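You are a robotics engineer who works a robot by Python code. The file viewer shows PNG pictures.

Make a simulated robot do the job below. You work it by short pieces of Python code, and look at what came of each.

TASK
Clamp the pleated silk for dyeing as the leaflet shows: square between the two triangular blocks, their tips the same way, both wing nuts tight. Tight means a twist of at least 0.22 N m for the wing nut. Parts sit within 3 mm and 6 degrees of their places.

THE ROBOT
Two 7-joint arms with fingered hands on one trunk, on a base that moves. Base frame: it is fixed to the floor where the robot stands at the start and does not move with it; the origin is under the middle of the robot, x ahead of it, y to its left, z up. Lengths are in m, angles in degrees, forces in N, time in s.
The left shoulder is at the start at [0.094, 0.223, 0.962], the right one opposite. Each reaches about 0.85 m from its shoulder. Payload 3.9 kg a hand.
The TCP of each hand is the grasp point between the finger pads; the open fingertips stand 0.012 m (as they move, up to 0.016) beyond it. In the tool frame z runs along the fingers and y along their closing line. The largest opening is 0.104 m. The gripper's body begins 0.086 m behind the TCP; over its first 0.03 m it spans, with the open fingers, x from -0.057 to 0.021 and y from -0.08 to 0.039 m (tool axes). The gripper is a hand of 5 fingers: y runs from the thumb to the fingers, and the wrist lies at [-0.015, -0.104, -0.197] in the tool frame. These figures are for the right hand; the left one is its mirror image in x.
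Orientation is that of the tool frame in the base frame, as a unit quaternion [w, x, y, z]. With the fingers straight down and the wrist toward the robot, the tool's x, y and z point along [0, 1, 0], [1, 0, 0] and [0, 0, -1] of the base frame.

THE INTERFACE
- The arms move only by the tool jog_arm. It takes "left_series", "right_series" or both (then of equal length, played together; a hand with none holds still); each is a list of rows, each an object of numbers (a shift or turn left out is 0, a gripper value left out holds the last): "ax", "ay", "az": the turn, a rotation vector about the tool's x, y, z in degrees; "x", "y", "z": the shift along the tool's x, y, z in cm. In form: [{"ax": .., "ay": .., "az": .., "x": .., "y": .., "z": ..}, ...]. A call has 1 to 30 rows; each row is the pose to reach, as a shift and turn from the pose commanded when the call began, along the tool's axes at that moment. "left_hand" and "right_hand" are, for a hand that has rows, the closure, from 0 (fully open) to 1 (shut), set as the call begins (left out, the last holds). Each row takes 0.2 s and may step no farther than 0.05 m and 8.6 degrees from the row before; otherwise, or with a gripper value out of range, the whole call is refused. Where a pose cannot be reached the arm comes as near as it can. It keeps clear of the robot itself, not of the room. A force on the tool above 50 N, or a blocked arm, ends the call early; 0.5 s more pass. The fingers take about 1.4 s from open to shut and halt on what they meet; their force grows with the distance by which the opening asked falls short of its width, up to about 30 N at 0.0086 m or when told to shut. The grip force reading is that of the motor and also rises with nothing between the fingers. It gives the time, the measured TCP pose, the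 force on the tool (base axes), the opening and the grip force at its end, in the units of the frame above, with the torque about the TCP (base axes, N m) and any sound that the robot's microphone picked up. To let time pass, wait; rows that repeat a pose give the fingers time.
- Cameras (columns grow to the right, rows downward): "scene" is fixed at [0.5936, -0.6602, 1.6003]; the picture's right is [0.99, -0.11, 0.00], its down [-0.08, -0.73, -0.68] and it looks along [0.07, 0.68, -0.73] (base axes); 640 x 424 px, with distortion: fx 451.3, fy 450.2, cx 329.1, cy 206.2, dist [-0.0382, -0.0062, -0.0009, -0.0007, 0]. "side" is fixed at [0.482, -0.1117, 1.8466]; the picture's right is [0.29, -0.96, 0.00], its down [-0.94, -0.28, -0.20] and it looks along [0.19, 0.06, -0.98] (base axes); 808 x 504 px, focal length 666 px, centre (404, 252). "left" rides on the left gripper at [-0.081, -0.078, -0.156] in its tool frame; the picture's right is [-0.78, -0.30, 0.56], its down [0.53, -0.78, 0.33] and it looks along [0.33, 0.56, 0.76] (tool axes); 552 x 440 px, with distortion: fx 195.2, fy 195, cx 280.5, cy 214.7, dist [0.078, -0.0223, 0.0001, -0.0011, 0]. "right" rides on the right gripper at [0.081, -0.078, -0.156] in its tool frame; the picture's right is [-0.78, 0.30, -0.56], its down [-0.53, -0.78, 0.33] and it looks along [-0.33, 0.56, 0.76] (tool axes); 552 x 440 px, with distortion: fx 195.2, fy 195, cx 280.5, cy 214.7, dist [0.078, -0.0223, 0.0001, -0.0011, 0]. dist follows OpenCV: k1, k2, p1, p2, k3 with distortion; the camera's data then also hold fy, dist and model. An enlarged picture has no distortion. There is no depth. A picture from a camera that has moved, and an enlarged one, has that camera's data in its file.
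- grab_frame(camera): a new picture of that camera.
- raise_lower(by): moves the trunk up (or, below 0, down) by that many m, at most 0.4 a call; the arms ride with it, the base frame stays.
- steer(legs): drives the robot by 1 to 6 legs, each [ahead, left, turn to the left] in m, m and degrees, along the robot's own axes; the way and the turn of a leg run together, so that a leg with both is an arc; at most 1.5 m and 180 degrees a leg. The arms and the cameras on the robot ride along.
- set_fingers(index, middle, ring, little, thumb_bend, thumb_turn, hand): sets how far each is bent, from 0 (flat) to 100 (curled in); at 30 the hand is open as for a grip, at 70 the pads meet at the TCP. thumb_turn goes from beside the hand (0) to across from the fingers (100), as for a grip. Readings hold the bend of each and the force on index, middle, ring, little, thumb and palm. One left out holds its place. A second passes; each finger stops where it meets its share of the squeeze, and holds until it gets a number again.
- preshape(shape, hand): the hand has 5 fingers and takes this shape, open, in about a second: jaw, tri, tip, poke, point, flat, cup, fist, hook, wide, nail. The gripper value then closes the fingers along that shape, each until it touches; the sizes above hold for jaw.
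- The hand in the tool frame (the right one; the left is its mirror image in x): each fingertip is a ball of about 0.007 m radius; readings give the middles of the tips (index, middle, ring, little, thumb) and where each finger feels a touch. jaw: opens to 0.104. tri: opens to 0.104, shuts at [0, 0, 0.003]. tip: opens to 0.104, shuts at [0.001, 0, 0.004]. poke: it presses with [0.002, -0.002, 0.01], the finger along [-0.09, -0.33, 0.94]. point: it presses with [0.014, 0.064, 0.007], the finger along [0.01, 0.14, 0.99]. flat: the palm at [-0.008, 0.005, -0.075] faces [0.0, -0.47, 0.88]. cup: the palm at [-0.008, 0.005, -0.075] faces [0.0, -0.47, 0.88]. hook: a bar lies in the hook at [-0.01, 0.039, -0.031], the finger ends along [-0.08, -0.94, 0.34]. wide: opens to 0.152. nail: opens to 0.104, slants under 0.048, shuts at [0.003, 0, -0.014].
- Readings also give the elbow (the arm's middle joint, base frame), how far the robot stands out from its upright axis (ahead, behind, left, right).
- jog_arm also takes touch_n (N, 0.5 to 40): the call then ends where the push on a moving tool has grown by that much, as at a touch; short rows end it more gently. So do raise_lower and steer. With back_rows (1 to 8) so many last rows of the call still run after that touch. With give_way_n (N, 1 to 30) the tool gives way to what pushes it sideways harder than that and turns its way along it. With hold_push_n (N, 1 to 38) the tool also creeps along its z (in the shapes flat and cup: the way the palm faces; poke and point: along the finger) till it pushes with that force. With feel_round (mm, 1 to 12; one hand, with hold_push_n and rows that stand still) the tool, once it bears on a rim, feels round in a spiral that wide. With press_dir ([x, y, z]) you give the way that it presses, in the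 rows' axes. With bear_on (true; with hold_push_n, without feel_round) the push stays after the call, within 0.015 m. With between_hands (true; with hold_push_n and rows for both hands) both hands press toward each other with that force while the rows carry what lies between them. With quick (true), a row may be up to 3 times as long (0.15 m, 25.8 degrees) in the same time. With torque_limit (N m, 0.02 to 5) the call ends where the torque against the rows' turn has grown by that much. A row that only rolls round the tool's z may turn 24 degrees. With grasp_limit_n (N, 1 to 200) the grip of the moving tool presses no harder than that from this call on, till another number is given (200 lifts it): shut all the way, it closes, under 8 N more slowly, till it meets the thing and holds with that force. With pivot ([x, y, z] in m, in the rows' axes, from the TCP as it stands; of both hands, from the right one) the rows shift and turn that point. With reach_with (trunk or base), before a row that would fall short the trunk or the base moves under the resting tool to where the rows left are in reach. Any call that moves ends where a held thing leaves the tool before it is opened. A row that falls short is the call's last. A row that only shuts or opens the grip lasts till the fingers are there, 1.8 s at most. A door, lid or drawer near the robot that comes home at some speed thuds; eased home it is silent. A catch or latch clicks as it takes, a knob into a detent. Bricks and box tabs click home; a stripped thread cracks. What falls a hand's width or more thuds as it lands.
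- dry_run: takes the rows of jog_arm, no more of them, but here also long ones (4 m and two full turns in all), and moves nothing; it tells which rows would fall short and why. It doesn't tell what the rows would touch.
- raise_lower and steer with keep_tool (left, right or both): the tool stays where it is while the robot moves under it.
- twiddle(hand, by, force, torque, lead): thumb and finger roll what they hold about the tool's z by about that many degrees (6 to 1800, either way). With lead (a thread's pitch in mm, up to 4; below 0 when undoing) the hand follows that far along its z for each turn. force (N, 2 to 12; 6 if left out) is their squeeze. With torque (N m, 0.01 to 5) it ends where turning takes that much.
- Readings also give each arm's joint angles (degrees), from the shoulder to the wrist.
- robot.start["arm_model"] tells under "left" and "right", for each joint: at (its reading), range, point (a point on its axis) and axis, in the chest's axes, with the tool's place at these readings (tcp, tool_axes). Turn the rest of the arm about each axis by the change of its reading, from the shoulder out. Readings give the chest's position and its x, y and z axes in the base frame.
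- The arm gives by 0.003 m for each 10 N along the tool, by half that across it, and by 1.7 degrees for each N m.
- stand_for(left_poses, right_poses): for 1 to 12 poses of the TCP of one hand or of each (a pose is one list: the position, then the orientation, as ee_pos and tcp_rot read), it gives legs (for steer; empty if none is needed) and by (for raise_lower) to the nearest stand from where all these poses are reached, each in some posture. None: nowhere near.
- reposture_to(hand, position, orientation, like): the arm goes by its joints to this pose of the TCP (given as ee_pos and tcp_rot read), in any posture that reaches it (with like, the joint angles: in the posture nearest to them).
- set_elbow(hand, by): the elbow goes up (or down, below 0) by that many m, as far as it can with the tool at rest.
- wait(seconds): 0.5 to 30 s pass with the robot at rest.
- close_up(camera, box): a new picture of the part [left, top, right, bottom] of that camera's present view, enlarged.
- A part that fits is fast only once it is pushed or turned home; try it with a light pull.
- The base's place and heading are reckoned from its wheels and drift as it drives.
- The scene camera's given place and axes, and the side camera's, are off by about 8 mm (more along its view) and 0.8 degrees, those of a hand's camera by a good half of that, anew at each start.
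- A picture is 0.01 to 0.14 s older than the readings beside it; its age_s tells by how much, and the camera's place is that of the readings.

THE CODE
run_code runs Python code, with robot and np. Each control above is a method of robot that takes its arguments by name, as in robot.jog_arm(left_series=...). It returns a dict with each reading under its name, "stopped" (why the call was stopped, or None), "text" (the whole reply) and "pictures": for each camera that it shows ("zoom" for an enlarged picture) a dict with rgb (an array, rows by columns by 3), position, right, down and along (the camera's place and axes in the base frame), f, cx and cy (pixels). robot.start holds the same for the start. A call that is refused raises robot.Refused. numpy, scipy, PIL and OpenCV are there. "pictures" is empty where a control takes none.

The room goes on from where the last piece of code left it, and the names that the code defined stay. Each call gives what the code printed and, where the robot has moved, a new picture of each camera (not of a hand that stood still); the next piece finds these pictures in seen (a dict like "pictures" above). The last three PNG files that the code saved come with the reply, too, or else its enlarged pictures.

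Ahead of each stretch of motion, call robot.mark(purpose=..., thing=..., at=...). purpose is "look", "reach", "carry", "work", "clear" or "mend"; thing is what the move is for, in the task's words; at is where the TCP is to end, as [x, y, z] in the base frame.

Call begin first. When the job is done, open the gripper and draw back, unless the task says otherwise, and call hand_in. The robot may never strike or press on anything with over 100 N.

Request:
begin()

```text
The code runs in /workdir/runs/start0.
clock: 0.0
left_ee_pos: [0.4766, 0.1166, 1.0989]
left_tcp_rot: [0.0, 0.707, 0.707, 0.0]
left_force: [0.3, -0.7, -0.2]
left_ft_torque: [0.03, -0.02, 0.01]
left_finger_gap: 0.1036
left_grasp_force: 0.1
left_shape: jaw
left_bend: [30.0, 30.0, 30.0, 30.0, 30.0, 97.0]
left_finger forces: [0.0, 0.0, 0.1, 0.0, 0.1, 0.1]
left_fingertips: [[-0.0058, 0.0584, 0.0033], [0.011, 0.0591, 0.0043], [0.0281, 0.0598, 0.0001], [0.0432, 0.0569, -0.0196], [-0.0005, -0.0588, 0.0022]]
left_joint angles: [137.3, 30.3, -61.7, 98.1, 87.1, -115.3, 65.7]
left_elbow: [0.342, 0.3723, 1.1175]
right_ee_pos: [0.4471, -0.2011, 1.056]
right_tcp_rot: [-0.001, 0.707, 0.707, -0.001]
right_force: [0.0, -0.6, 0.8]
right_ft_torque: [-0.02, 0.06, 0.0]
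right_finger_gap: 0.1038
right_grasp_force: 0.0
right_shape: jaw
right_bend: [30.0, 30.0, 30.0, 30.0, 30.0, 97.0]
right_finger forces: [0.0, 0.1, 0.0, 0.0, 0.1, 0.0]
right_fingertips: [[0.0056, 0.0586, 0.003], [-0.0112, 0.0593, 0.0047], [-0.0277, 0.0585, 0.0003], [-0.0431, 0.0566, -0.0194], [0.0002, -0.0591, 0.0012]]
right_joint angles: [131.1, 46.6, -56.6, 112.4, -89.6, 115.3, -116.8]
right_elbow: [0.3062, -0.4533, 1.0682]
trunk travel left (down, up): [-0.1, 0.291]
robot x, y, heading: [-0.0003, 0.002, -0.1]
stands out: [0.552, 0.446, 0.449, 0.527]
chest position: [0.0576, 0.0001, 0.9713]
chest axes: [[0.9546, 0.0001, -0.2979], [0.0, 1.0, 0.0005], [0.2979, -0.0004, 0.9546]]
at 0 s; pictures: scene, right, left, side
```

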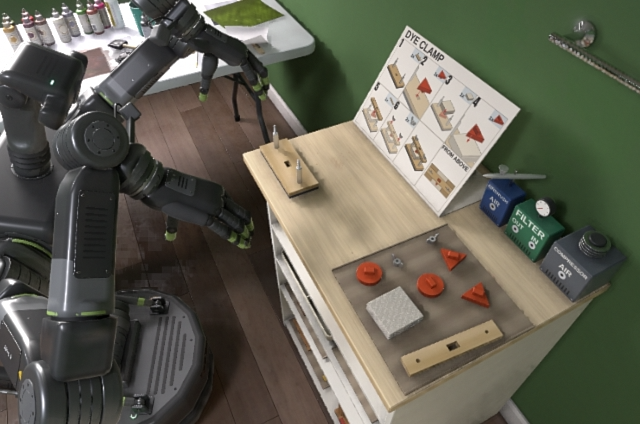

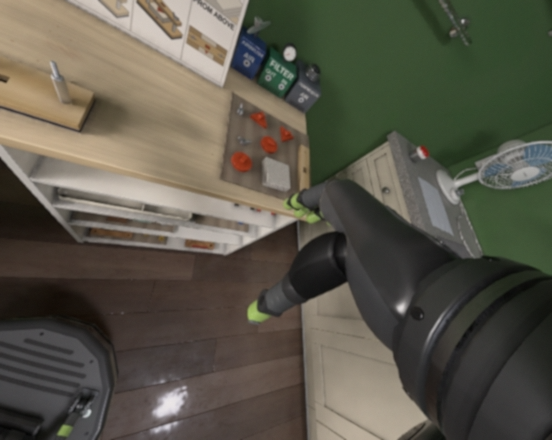

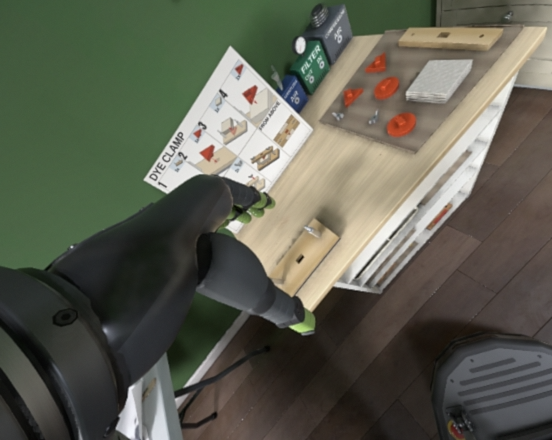

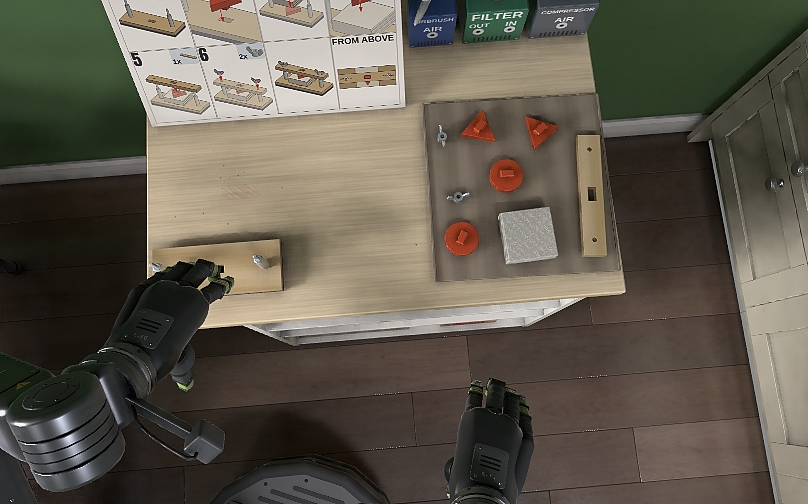

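```python
from PIL import Image
import cv2, json
def save(p,name):
    Image.fromarray(np.asarray(p['rgb']).astype(np.uint8)).save(name)
r=robot.close_up(camera='scene',box=[350,20,530,220]); z=r['pictures']['zoom']; save(z,'leaf.png'); print(z['rgb'].shape, {k:v for k,v in z.items() if k!='rgb'})
r=robot.close_up(camera='side',box=[100,0,410,130]); z=r['pictures']['zoom']; save(z,'leaf2.png')
r=robot.close_up(camera='side',box=[415,85,630,290]); z=r['pictures']['zoom']; save(z,'mat.png')
print(robot.start.keys())
print(robot.start['arm_model'])
```

```text
(422, 640, 3) {'position': array([ 0.5936, -0.6602,  1.6003]), 'right': array([ 0.9939, -0.1102,  0.    ]), 'down': array([-0.0808, -0.7291, -0.6796]), 'along': array([ 0.0749,  0.6755, -0.7335]), 'f': 937.0, 'cx': 86.3, 'cy': 393.1, 'age_s': 0.026}
dict_keys(['stopped', 'text', 'clock', 'left_ee_pos', 'left_tcp_rot', 'left_force', 'left_ft_torque', 'left_finger_gap', 'left_grasp_force', 'left_shape', 'left_bend', 'left_finger forces', 'left_fingertips', 'left_joint angles', 'left_elbow', 'right_ee_pos', 'right_tcp_rot', 'right_force', 'right_ft_torque', 'right_finger_gap', 'right_grasp_force', 'right_shape', 'right_bend', 'right_finger forces', 'right_fingertips', 'right_joint angles', 'right_elbow', 'trunk travel left (down, up)', 'robot x, y, heading', 'stands out', 'chest position', 'chest axes', 'pictures', 'arm_model'])
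{'left': {'at': [137.27, 30.29, -61.69, 98.09, 87.12, -115.31, 65.67], 'range': [[-66.0, 170.0], [-23.0, 147.0], [-147.0, 147.0], [2.0, 144.0], [-164.0, 164.0], [-115.0, 115.0], [-172.0, 172.0]], 'point': [[0.0374, 0.154, 0.0], [0.0374, 0.2235, 0.0], [0.0948, 0.2731, 0.0625], [0.2279, 0.3736, 0.2212], [0.2266, 0.3017, 0.289], [0.1998, 0.1324, 0.4026], [0.2445, 0.1324, 0.3706]], 'axis': [[-0.0001, -1.0, 0.0004], [-0.7363, 0.0004, 0.6766], [-0.5843, -0.5045, -0.6356], [0.81, -0.4098, -0.4194], [0.1306, 0.8233, -0.5523], [-0.5303, -0.4127, -0.7406], [-0.8131, 0.0003, 0.5821]], 'slides': [False, False, False, False, False, False, False], 'tcp': [0.3584, 0.1174, 0.2456], 'tool_axes': [[-0.0002, 1.0, -0.0008], [0.9542, 0.0004, 0.2991], [0.2991, -0.0007, -0.9542]]}, 'right': {'at': [131.08, 46.63, -56.61, 112.44, -89.55, 115.29, -116.75], 'range': [[-66.0, 170.0], [-23.0, 147.0], [-147.0, 147.0], [2.0, 144.0], [-164.0, 164.0], [-115.0, 115.0], [-172.0, 172.0]], 'point': [[0.0373, -0.1531, 0.0001], [0.0373, -0.2226, 0.0002], [0.0881, -0.294, 0.0447], [0.2084, -0.4492, 0.1648], [0.2079, -0.3801, 0.2355], [0.1852, -0.214, 0.3546], [0.23, -0.214, 0.3225]], 'axis': [[-0.0001, -1.0, 0.0004], [0.6591, -0.0004, -0.752], [0.5164, -0.7268, 0.453], [-0.8512, -0.3777, 0.3644], [-0.1105, 0.8077, 0.5791], [-0.5196, 0.4497, -0.7264], [0.8132, -0.0004, -0.582]], 'slides': [False, False, False, False, False, False, False], 'tcp': [0.3439, -0.1991, 0.1976], 'tool_axes': [[0.0001, 1.0, -0.0006], [0.9542, 0.0001, 0.2992], [0.2992, -0.0006, -0.9542]]}}
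at 0 s; pictures: leaf.png, leaf2.png, mat.png
```

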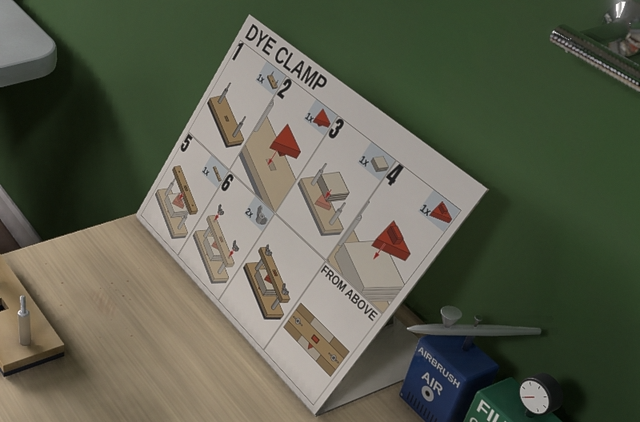

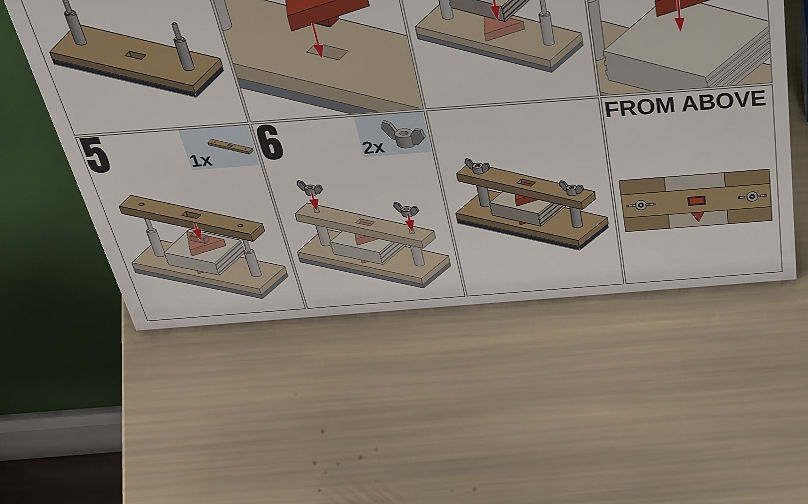

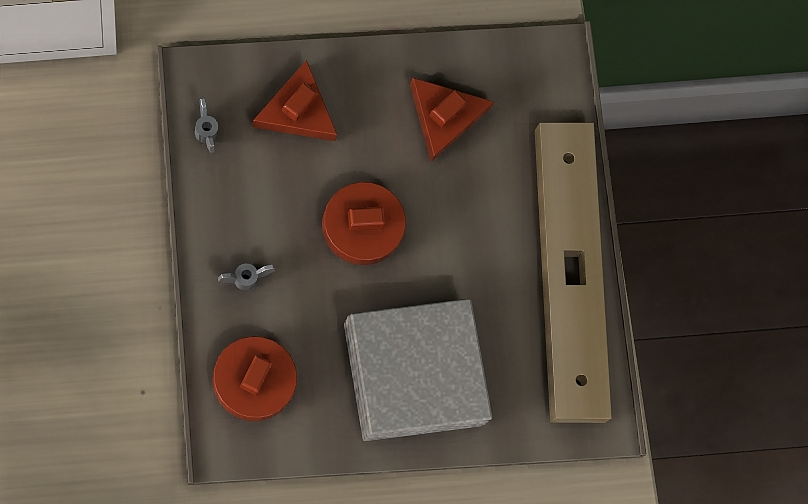

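```python
def zoom(cam,box,name=None):
    r=robot.close_up(camera=cam,box=list(box)); z=r['pictures']['zoom']
    if name: save(z,name)
    return z
z1=zoom('scene',[365,35,455,115],'a.png')
z2=zoom('scene',[425,75,515,165],'b.png')
z3=zoom('side',[270,20,410,110],'c.png')
```

```text
at 0 s; pictures: a.png, b.png, c.png
```

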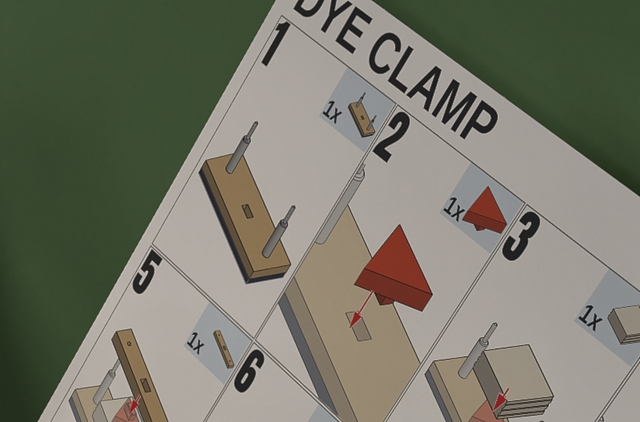

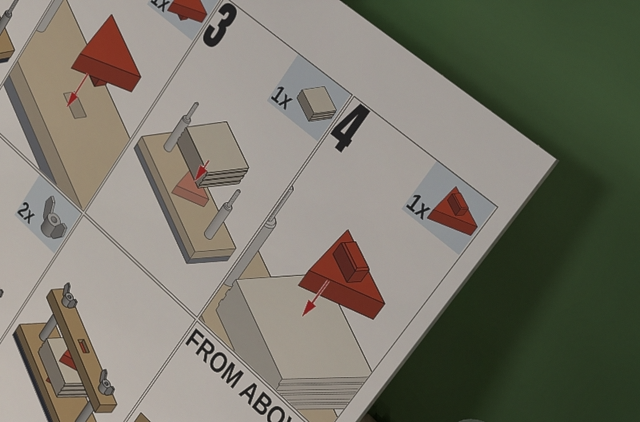

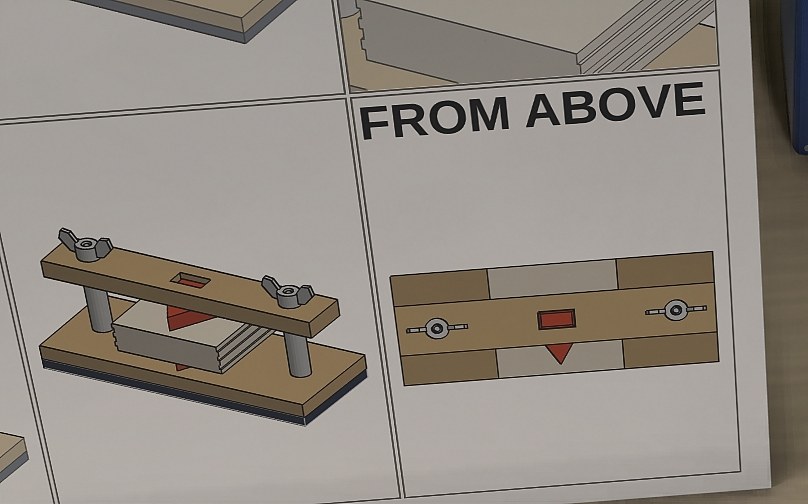

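```python
zs_tri=zoom('scene',[400,225,510,315],'a.png')
zs_base=zoom('scene',[240,115,345,205],'b.png')
zd_tri=zoom('side',[430,95,570,183],'c.png')
```

```text
at 0 s; pictures: a.png, b.png, c.png
```

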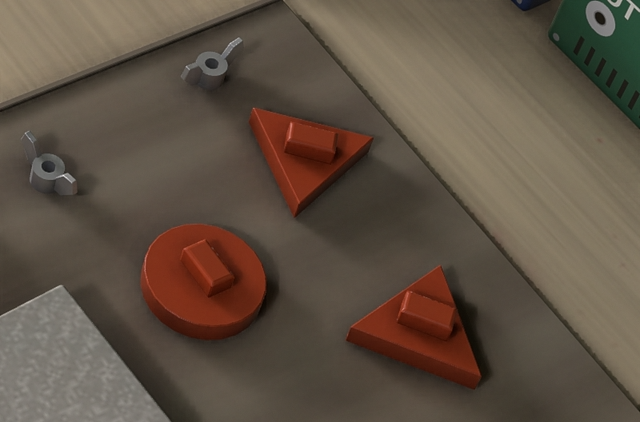

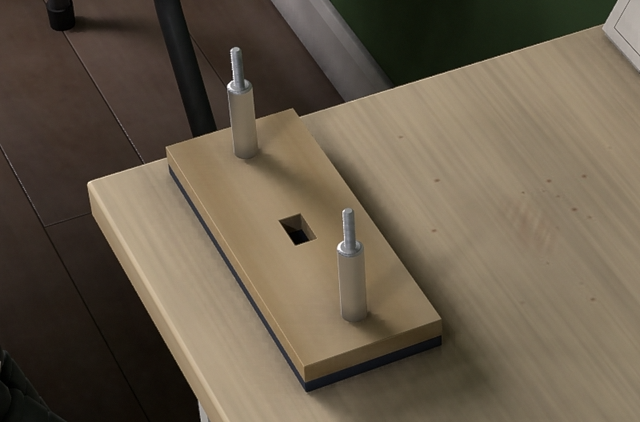

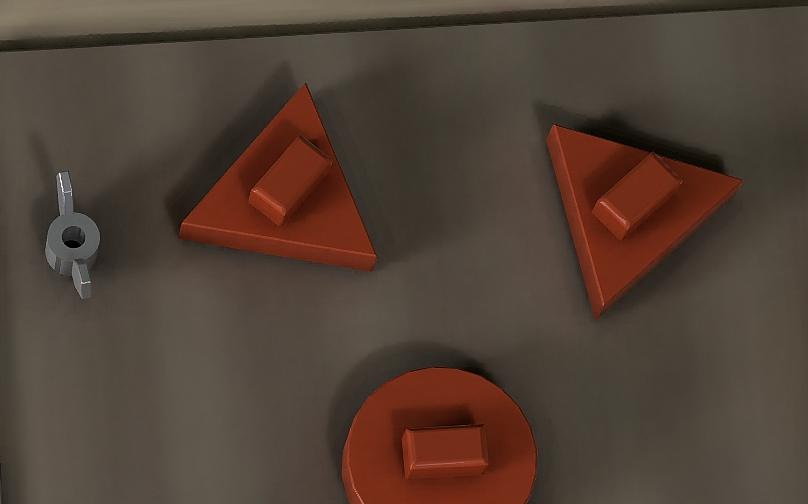

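```python
zs_silk=zoom('scene',[345,270,515,385],'a.png')
zd_base=zoom('side',[140,220,300,320],'b.png')
zl=zoom('left',[255,200,365,310],'c.png')
```

```text
at 0 s; pictures: a.png, b.png, c.png
```

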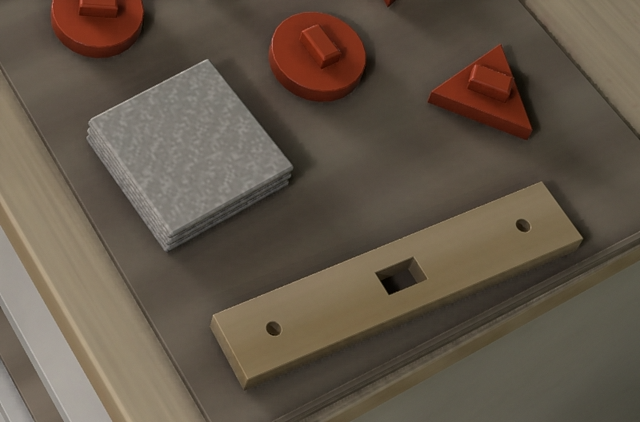

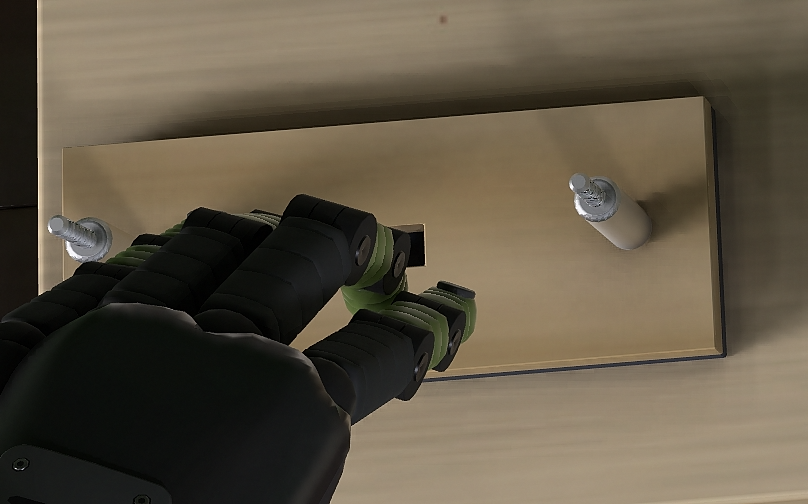

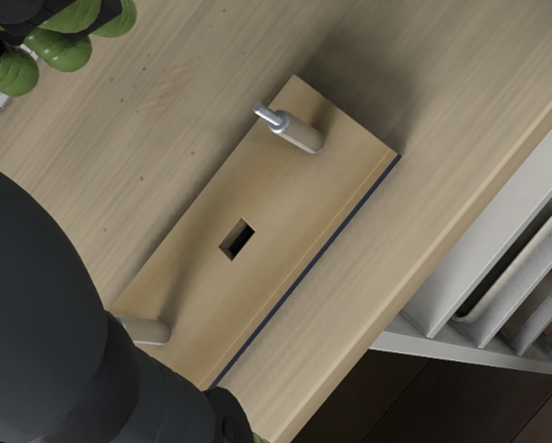

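```python
def ray(z,u,v):
    d=np.array(z['along'])+np.array(z['right'])*(u-z['cx'])/z['f']+np.array(z['down'])*(v-z['cy'])/z['f']
    return np.array(z['position']),d/np.linalg.norm(d)
def proj(z,P):
    q=np.asarray(P)-z['position']
    return np.stack([z['cx']+z['f']*(q@z['right'])/(q@z['along']), z['cy']+z['f']*(q@z['down'])/(q@z['along'])],-1)
zL=zoom('scene',[350,20,530,220])
corn=[(250,14),(489,189),(314,416),(136,213)]
dirs=[ray(zL,*c)[1] for c in corn]
W,H=1400,1000
out=np.zeros((H,W,3),np.uint8); 
for box in [[350,20,530,220],[365,20,455,90],[350,70,440,140],[400,50,490,120],[440,80,530,150],[380,110,470,180],[410,140,500,220],[390,80,480,150]]:
    z=zoom('scene',box)
    src=np.float32([proj(z,z['position']+d) for d in dirs])
    Hm=cv2.getPerspectiveTransform(src,np.float32([[0,0],[W,0],[W,H],[0,H]]))
    w=cv2.warpPerspective(np.asarray(z['rgb']).astype(np.uint8),Hm,(W,H),flags=cv2.INTER_CUBIC)
    m=cv2.warpPerspective(np.ones(z['rgb'].shape[:2],np.uint8),Hm,(W,H),flags=cv2.INTER_NEAREST)
    m=cv2.erode(m,np.ones((9,9),np.uint8))>0
    out[m]=w[m]
Image.fromarray(np.clip(out*1.4,0,255).astype(np.uint8)).save('leaf.png')
print(robot.start['pictures'].keys(), {k:v for k,v in robot.start['pictures']['left'].items() if k!='rgb'})
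```

```text
dict_keys(['scene', 'right', 'left', 'side']) {'position': array([0.3993, 0.0344, 1.2541]), 'right': array([-0.296 , -0.7763, -0.5566]), 'down': array([-0.778 ,  0.534 , -0.3311]), 'along': array([ 0.5543,  0.3349, -0.762 ]), 'f': 195.2, 'cx': 280.5, 'cy': 214.7, 'fy': 195.0, 'dist': array([ 0.078 , -0.0223,  0.0001, -0.0011,  0.    ]), 'model': 'radial', 'age_s': 0.018}
at 0 s; pictures: leaf.png
```

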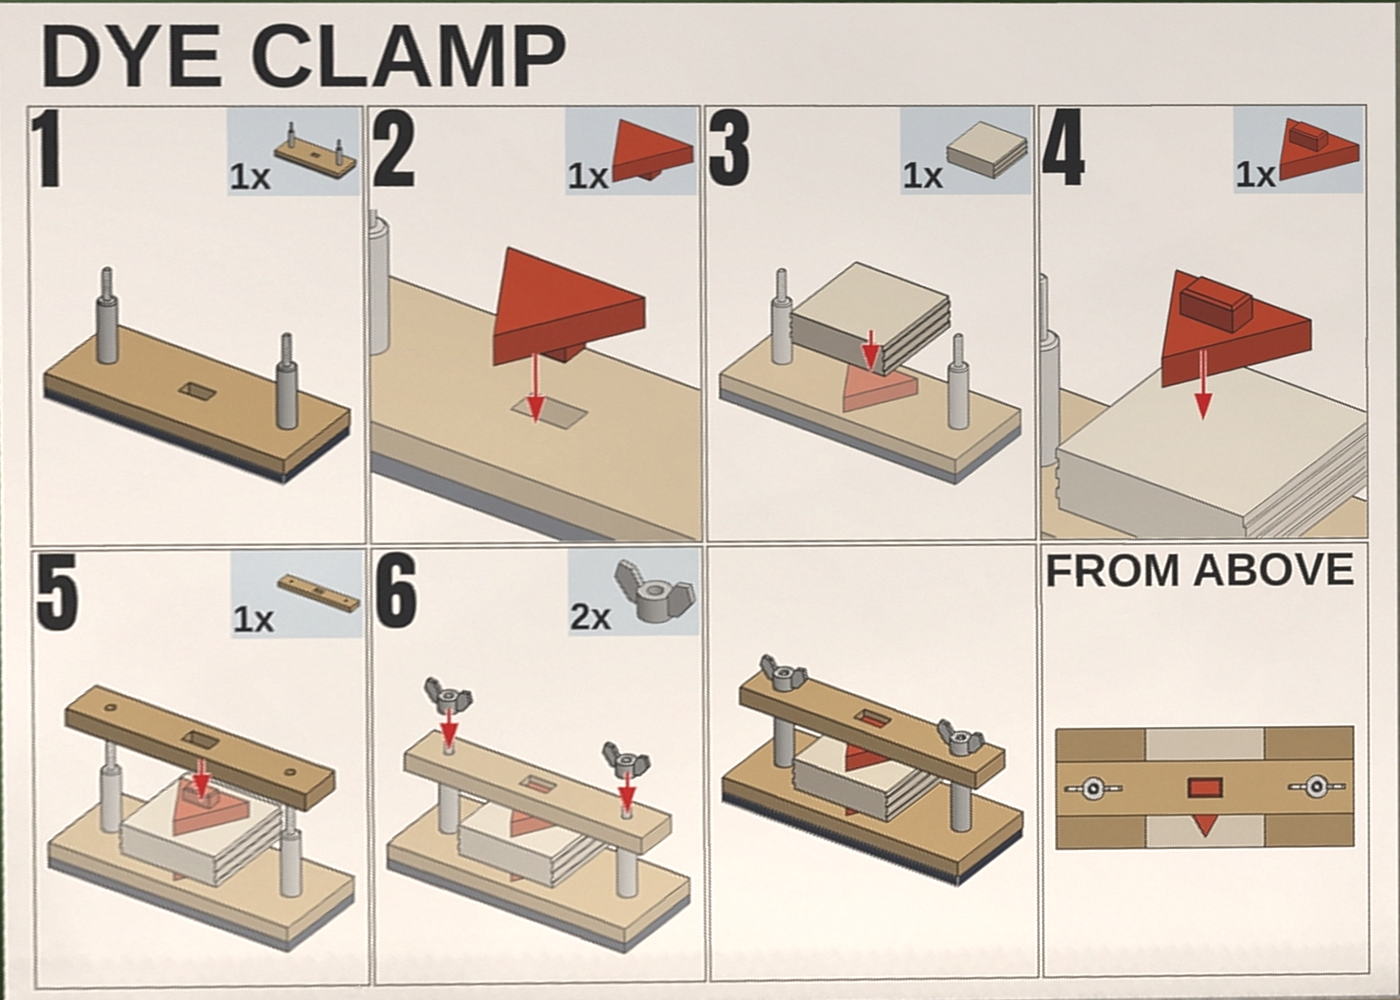

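```python
Z={}
def grid(z,name,step=50):
    im=np.asarray(z['rgb']).astype(np.float32)
    im=np.clip(im*1.25,0,255).astype(np.uint8).copy()
    Image.fromarray(im).save(name)
def zz(key,cam,box,name):
    Z[key]=zoom(cam,box); Z[key]['cam']=cam; grid(Z[key],name); print(key,Z[key]['rgb'].shape,Z[key]['f'])
for k,z,c in [('s_tri',zs_tri,'scene'),('s_base',zs_base,'scene'),('d_tri',zd_tri,'side'),('s_silk',zs_silk,'scene'),('d_base',zd_base,'side'),('l_base',zl,'left')]:
    Z[k]=z; z['cam']=c
zz('d_silk','side',[480,125,630,275],'a.png')
zz('l_mat','left',[315,15,515,160],'b.png')
zz('r_mat','right',[210,85,325,200],'c.png')
```

```text
d_silk (504, 808, 3) 2236.3
l_mat (443, 552, 3) 571.2
r_mat (443, 552, 3) 774.3
at 0 s; pictures: a.png, b.png, c.png
```

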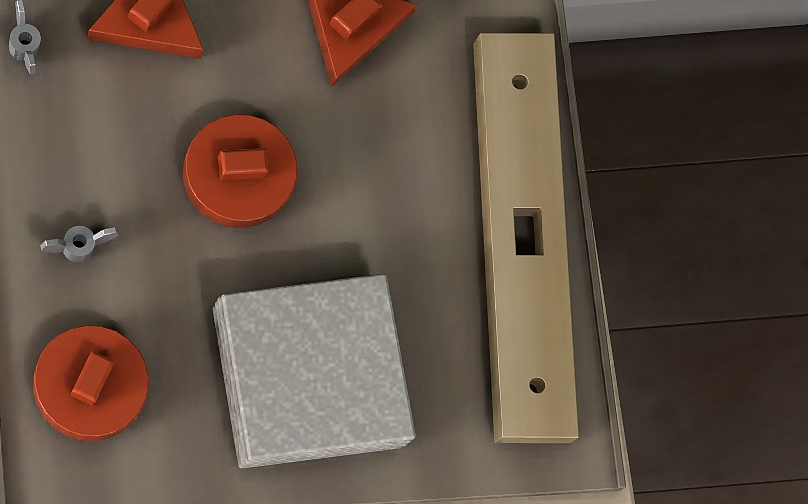

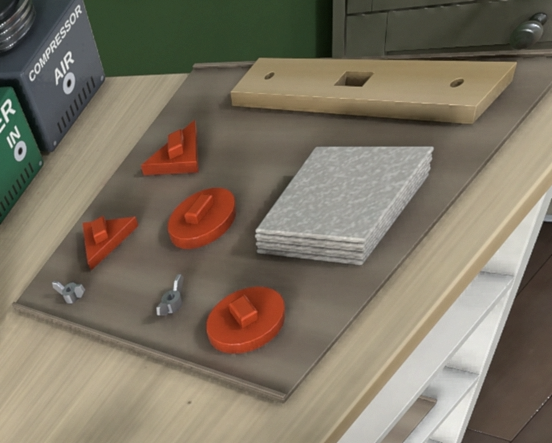

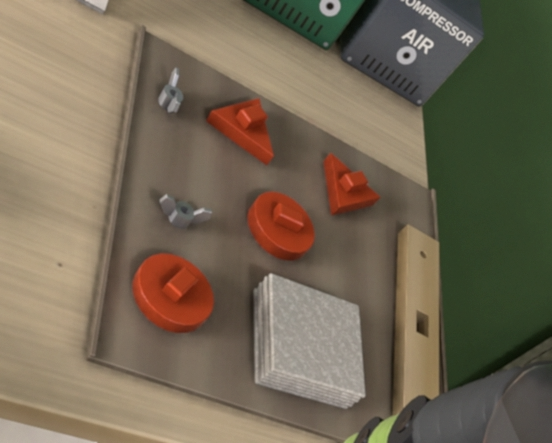

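```python
zz('r_base','right',[0,45,110,140],'a.png')
zz('s_rh','scene',[155,190,265,262],'b.png')
zz('s_lh','scene',[180,45,290,117],'c.png')
```

```text
r_base (443, 552, 3) 952.7
s_rh (422, 640, 3) 2600.7
s_lh (422, 640, 3) 2598.7
at 0 s; pictures: a.png, b.png, c.png
```

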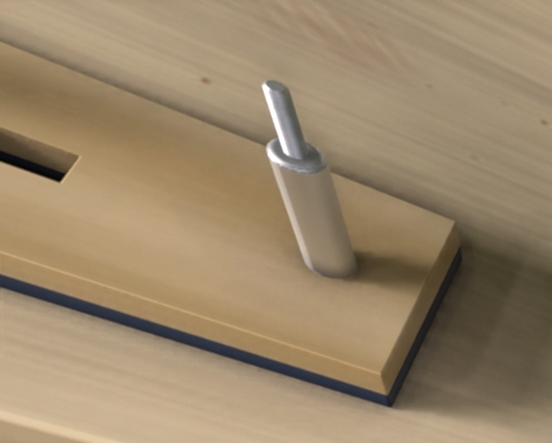

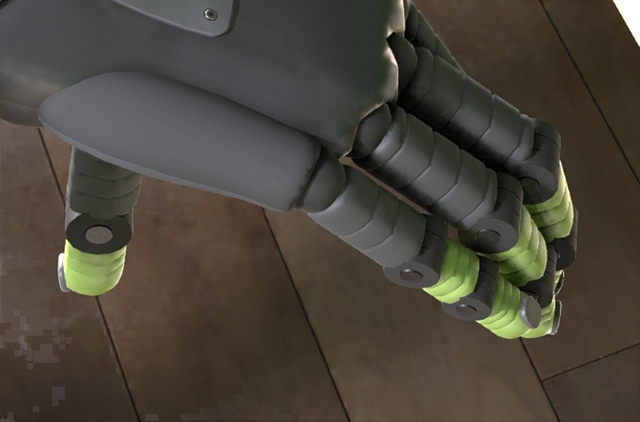

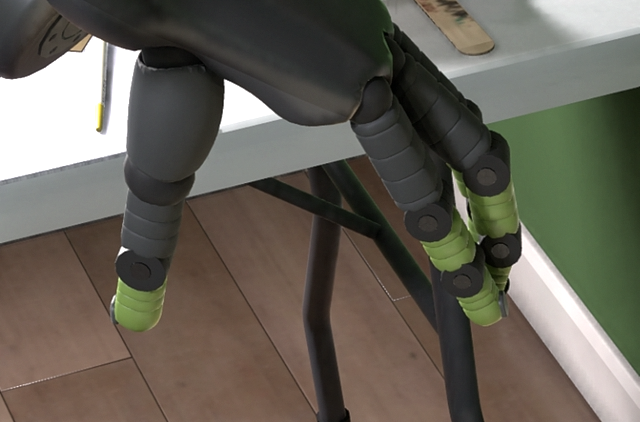

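```python
zz('d_lh','side',[125,335,260,420],'a.png')
zz('l_f','left',[215,180,335,345],'b.png')
zz('r_f','right',[225,180,345,335],'c.png')
from scipy.spatial.transform import Rotation as Rot
def q2R(q): return Rot.from_quat([q[1],q[2],q[3],q[0]]).as_matrix()
def R2q(R): 
    q=Rot.from_matrix(R).as_quat(); return [q[3],q[0],q[1],q[2]]
def tips(r,h): return np.array(r[h+'_ee_pos'])+np.array(r[h+'_fingertips'])@q2R(r[h+'_tcp_rot']).T
S0=robot.start
for k,h in [('d_lh','left'),('l_f','left'),('r_f','right'),('s_rh','right'),('s_lh','left')]:
    print(k,proj(Z[k],tips(S0,h)).round(1).tolist())
```

```text
d_lh (504, 808, 3) 3946.4
l_f (443, 552, 3) 535.6
r_f (443, 552, 3) 568.5
d_lh [[629.7, -296.3], [550.1, -323.8], [461.5, -356.1], [349.1, -381.9], [388.5, 290.5]]
l_f [[263.4, 65.3], [234.4, 86.7], [198.5, 103.5], [140.4, 113.2], [354.2, 371.5]]
r_f [[289.6, 72.3], [319.2, 95.5], [355.7, 115.1], [417.9, 123.9], [193.6, 398.8]]
s_rh [[501.0, 243.3], [503.1, 295.1], [496.4, 333.9], [476.4, 335.0], [55.1, 291.2]]
s_lh [[445.6, 309.4], [447.9, 284.2], [448.4, 246.3], [433.3, 173.4], [97.2, 319.4]]
at 0 s; pictures: a.png, b.png, c.png
```

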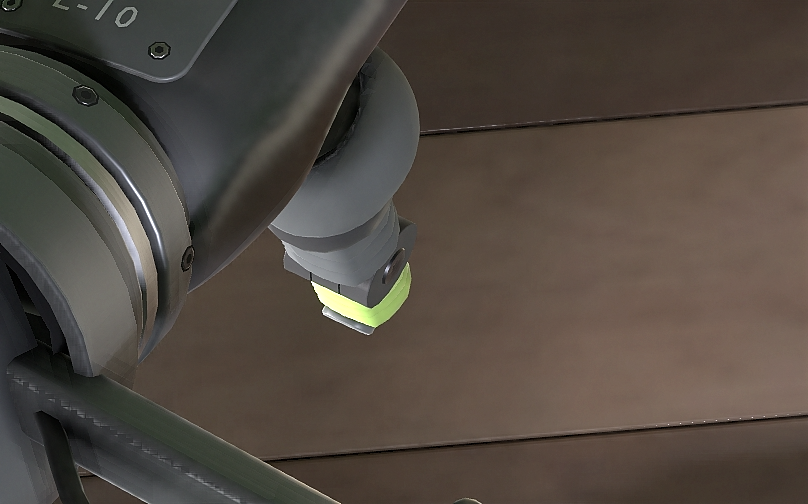

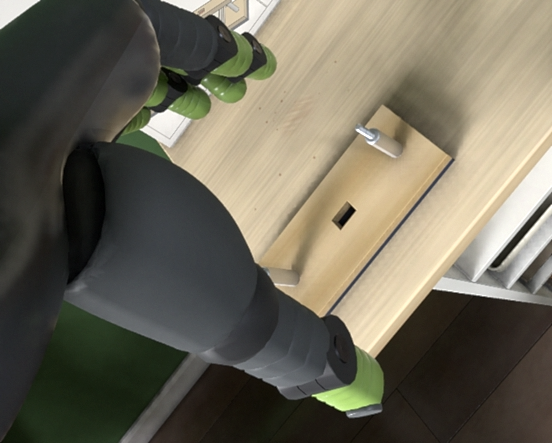

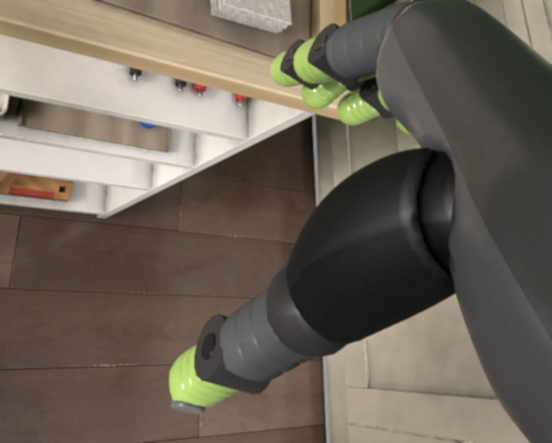

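```python
from scipy.optimize import least_squares
OBS=[]  # (view,pointname,u,v,sigma_px)
def add(view,sig=1.5,**kw):
    for k,(u,v) in kw.items(): OBS.append((view,k,u,v,sig))
add('s_base',bFL=(166,147),bBL=(294,108),bBR=(441,319),bFR=(304,367),hFL=(278,219),hBL=(300,213),hBR=(316,239),hFR=(293,245),tipL=(235,49),tipR=(348,211),shL=(239,86),shR=(349,248),botBR=(442,344),botFR=(306,392))
add('d_base',bBL=(63,148),bBR=(704,96),bFR=(714,349),hBR=(424,224),hFR=(426,266),tipL=(55,224),tipR=(578,182),botFR=(727,358))
add('l_base',bBR=(294,74),bFR=(392,149),hBR=(244,218),hFR=(255,232),hFL=(233,261),hBL=(219,247),tipR=(257,107),shR=(279,121),botFR=(401,156))
add('r_base',bBR=(454,221),bFR=(381,374),hBR=(80,156),hFR=(62,182),tipR=(273,86),shR=(294,153),botFR=(391,407),botBR=(462,258))
add('d_silk',rBL=(479,34),rBR=(554,34),rFR=(578,437),rFL=(500,437),rhB=(519,81),rhF=(537,385),rcBL=(513,208),rcBR=(541,208),rcFR=(543,255),rcFL=(515,255),N2=(79,241),kBL=(223,294),kBR=(386,276),kFR=(414,438),kFL=(246,457))
add('s_silk',rFL=(212,315),rBL=(543,181),rBR=(582,239),rFR=(244,377),rhF=(273,328),rhB=(523,225),rcFL=(375,272),rcBL=(414,257),rcBR=(427,279),rcFR=(388,294),kBL=(207,59),kBR=(294,168),kFR=(169,232),kFL=(90,120))
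add('l_mat',rBL=(231,92),rBR=(259,58),rFR=(517,62),rFL=(476,106),rhB=(269,75),rhF=(457,83),kBL=(256,229),kBR=(316,147),kFR=(433,147),kFL=(364,238))
add('r_mat',rhB=(423,255),rBL=(408,225),kBL=(271,274),kBR=(358,305),kFR=(365,396))
add('d_tri',T1a=(307,83),T1b=(376,255),T1c=(184,222),T2a=(556,125),T2b=(743,180),T2c=(602,305),N1=(73,236))
add('s_tri',T1a=(374,138),T1b=(298,203),T1c=(254,107),T2a=(442,265),T2b=(481,375),T2c=(350,331),N1=(212,63),N2=(48,166))
KNOWN={}
tl=tips(S0,'left'); tr=tips(S0,'right')
for i,n in enumerate('imrlt'): KNOWN['L'+n]=tl[i]; KNOWN['R'+n]=tr[i]
add('s_rh',5,Rt=(93,270),Rl=(508,316))
add('s_lh',4,Lt=(137,311),Li=(484,306))
add('d_lh',12,Lt=(372,290))
add('l_f',3,Li=(260,65),Lm=(230,86),Lr=(194,103)); add('l_f',5,Lt=(360,381))
add('r_f',3,Ri=(287,68),Rm=(319,92),Rr=(356,109)); add('r_f',5,Rt=(192,385))
CAMS=['scene','side','left','right']
CAL={c:np.zeros(6) for c in CAMS}
def corr(z,cal=None):
    c=(cal or CAL)[z['cam']]
    R=np.stack([z['right'],z['down'],z['along']],1)
    u,_,vt=np.linalg.svd(R); R=u@vt
    p=np.array(z['position'])+R@c[:3]
    R=R@Rot.from_rotvec(c[3:]).as_matrix()
    return p,R
def cproj(z,P,cal=None):
    p,R=corr(z,cal); q=(np.asarray(P)-p)@R
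    return np.stack([z['cx']+z['f']*q[...,0]/q[...,2], z['cy']+z['f']*q[...,1]/q[...,2]],-1)
def cray(z,u,v,cal=None):
    p,R=corr(z,cal); d=R@np.array([(u-z['cx'])/z['f'],(v-z['cy'])/z['f'],1]); return p,d/np.linalg.norm(d)
def onz(z,u,v,h):
    p,d=cray(z,u,v); return p+d*(h-p[2])/d[2]
def tri(obs):
    A=np.zeros((3,3));b=np.zeros(3)
    for (z,u,v) in obs:
        p,d=cray(z,u,v); M=np.eye(3)-np.outer(d,d); A+=M;b+=M@p
    return np.linalg.solve(A,b)
names=sorted({o[1] for o in OBS if o[1] not in KNOWN})
P={n:tri([(Z[o[0]],o[2],o[3]) for o in OBS if o[1]==n]) for n in names}
LEVEL=[['bFL','bBL','bBR','bFR','hFL','hBL','hBR','hFR'],['tipL','tipR'],['rBL','rBR','rFR','rFL','rhB','rhF','rcBL','rcBR','rcFR','rcFL'],['T1a','T1b','T1c','T2a','T2b','T2c'],['N1','N2'],['kBL','kBR','kFR','kFL'],['botBR','botFR']]
def res(x):
    cal={c:x[6*i:6*i+6] for i,c in enumerate(CAMS)}
    pts={n:x[24+3*i:27+3*i] for i,n in enumerate(names)}; pts.update(KNOWN)
    r=[]
    for v,n,u,w,s in OBS: r+=list((cproj(Z[v],pts[n],cal)-[u,w])/s)
    for c in CAMS:
        k=1 if c in('scene','side') else .55
        r+=list(cal[c][:3]/(np.array([.005,.005,.008])*k))+list(cal[c][3:]/(np.radians(.5)*k))
    for g in LEVEL:
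        zs=np.array([pts[n][2] for n in g]); r+=list((zs-zs.mean())/.0003)
    return np.array(r)
x0=np.concatenate([np.zeros(24)]+[P[n] for n in names])
sol=least_squares(res,x0,loss='soft_l1',x_scale=0.001)
for i,c in enumerate(CAMS): CAL[c]=sol.x[6*i:6*i+6]; print(c,(CAL[c][:3]*1000).round(1),np.degrees(CAL[c][3:]).round(2))
for i,n in enumerate(names): P[n]=sol.x[24+3*i:27+3*i]; print(n,P[n].round(4))
rr=res(sol.x)
for i,o in enumerate(OBS):
    if np.abs(rr[2*i:2*i+2]).max()>1.3: print(o,rr[2*i:2*i+2].round(1))
cov=np.linalg.inv(sol.jac.T@sol.jac); sd=np.sqrt(np.diag(cov)); print(sd[:24].round(4), sd[24:30])
```

```text
scene [-2.4  1.2 -7.5] [-0.01 -0.35 -0.91]
side [-0.2  2.9  2.2] [ 0.08  0.15 -0.06]
left [0.4 1.2 5.1] [0.19 0.17 0.88]
right [ 1.1  1.4 -8.5] [-0.02 -0.3   0.13]
N1 [ 0.8863 -0.0578  0.8154]
N2 [ 0.7949 -0.111   0.8154]
T1a [ 0.9504 -0.1094  0.8162]
T1b [ 0.9053 -0.1421  0.8162]
T1c [ 0.8992 -0.0869  0.8163]
T2a [ 0.9589 -0.1812  0.8163]
T2b [ 0.958  -0.2368  0.8163]
T2c [ 0.9095 -0.2079  0.8162]
bBL [0.572  0.326  0.8185]
bBR [0.6453 0.1404 0.8185]
bFL [0.4977 0.2963 0.8185]
bFR [0.5709 0.1107 0.8185]
botBR [0.6453 0.1402 0.7996]
botFR [0.571  0.1106 0.7996]
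hBL [0.5729 0.2319 0.8185]
hBR [0.5815 0.2099 0.8185]
hFL [0.5607 0.227  0.8185]
hFR [0.5695 0.205  0.8186]
kBL [ 0.7854 -0.183   0.8279]
kBR [ 0.8172 -0.2538  0.8278]
kFL [ 0.7137 -0.2147  0.8279]
kFR [ 0.7446 -0.2852  0.8279]
rBL [ 0.9515 -0.269   0.8182]
rBR [ 0.9616 -0.3035  0.8182]
rFL [ 0.7595 -0.3262  0.8182]
rFR [ 0.7694 -0.3601  0.8183]
rcBL [ 0.8702 -0.3054  0.8182]
rcBR [ 0.8738 -0.318   0.8182]
rcFL [ 0.8478 -0.3117  0.8182]
rcFR [ 0.8514 -0.3242  0.8182]
rhB [ 0.9331 -0.2931  0.8182]
rhF [ 0.7887 -0.3364  0.8182]
shL [ 0.6241 -1.3472  2.1326]
shR [0.5986 0.1488 0.866 ]
tipL [0.5437 0.2893 0.8906]
tipR [0.5991 0.149  0.8906]
('s_base', 'hFR', 293, 245, 1.5) [1.4 0.4]
('d_silk', 'kFL', 246, 457, 1.5) [1.8 0.5]
('l_mat', 'kFL', 364, 238, 1.5) [-0.2  1.3]
('s_tri', 'T2c', 350, 331, 1.5) [ 0.3 -3.1]
('r_f', 'Rt', 192, 385, 5) [ 1.  -1.3]
code9:66: RuntimeWarning: invalid value encountered in sqrt
  cov=np.linalg.inv(sol.jac.T@sol.jac); sd=np.sqrt(np.diag(cov)); print(sd[:24].round(4), sd[24:30])
[0.0029 0.0026 0.0039 0.0031 0.0032 0.0028 0.0035 0.0038 0.0028 0.0041
 0.0036 0.0028 0.0011 0.001  0.0017 0.0034 0.0035 0.0029 0.0012 0.0011
 0.0014 0.0034 0.0037 0.0024] [0.00258466 0.00145018 0.00269878 0.00216276 0.00140586 0.00269661]
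at 0 s; pictures: none, as the robot has not moved
```

```python
def zat(cam,Pw,w=None,key=None,name=None,up=1):
    full=robot.grab_frame(camera=cam)['pictures'][cam]; full['cam']=cam
    H,W=full['rgb'].shape[:2]
    p,R=corr(full); q=(np.asarray(Pw)-p)@R
    x,y=q[0]/q[2],q[1]/q[2]
    if full.get('dist') is not None:
        k=full['dist']; r2=x*x+y*y; f=1+k[0]*r2+k[1]*r2*r2; x,y=x*f,y*f
    u,v=full['cx']+full['f']*x, full['cy']+full['f']*y
    w=w or W/6; h=w*H/W
    u=min(max(u,w/2),W-w/2); v=min(max(v,h/2),H-h/2)
    z=zoom(cam,[u-w/2,v-h/2,u+w/2,v+h/2]); z['cam']=cam
    if key: Z[key]=z
    if name: grid(z,name)
    return z
def crop(z,Pw,half=80,s=3,gain=1.3):
    u,v=cproj(z,Pw); u0,v0=int(u-half),int(v-half)
    M=np.float32([[s,0,-s*u0+(s-1)/2],[0,s,-s*v0+(s-1)/2]])
    im=cv2.warpAffine(np.asarray(z['rgb']).astype(np.uint8),M,(2*half*s,2*half*s),flags=cv2.INTER_CUBIC)
    c=dict(z); c['rgb']=np.clip(im*gain,0,255).astype(np.uint8); c['f']=z['f']*s; c['cx']=(z['cx']-u0)*s+(s-1)/2; c['cy']=(z['cy']-v0)*s+(s-1)/2
    return c
def mosaic(cs,name,cols=3):
    ims=[c['rgb'] for c in cs]; h=max(i.shape[0] for i in ims); w=max(i.shape[1] for i in ims)
    rows=(len(ims)+cols-1)//cols; out=np.zeros((rows*h,min(cols,len(ims))*w,3),np.uint8)
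    for i,im in enumerate(ims): out[(i//cols)*h:(i//cols)*h+im.shape[0],(i%cols)*w:(i%cols)*w+im.shape[1]]=im
    Image.fromarray(out).save(name)
C1=[crop(zat(c,P[n]),P[n],60,4) for n in('N1','N2') for c in('scene','side','right')]
mosaic(C1,'a.png')
T1=(P['T1a']+P['T1b']+P['T1c'])/3; T2=(P['T2a']+P['T2b']+P['T2c'])/3
C2=[crop(zat(c,p),p,120,2) for p in(T1,T2) for c in('scene','side','left')]
mosaic(C2,'b.png')
C3=[crop(zat(c,P['tipR']-[0,0,.015]),P['tipR']-[0,0,.015],60,4) for c in('scene','left','right')]
mosaic(C3,'c.png')
```

```text
at 0 s; pictures: a.png, b.png, c.png
```

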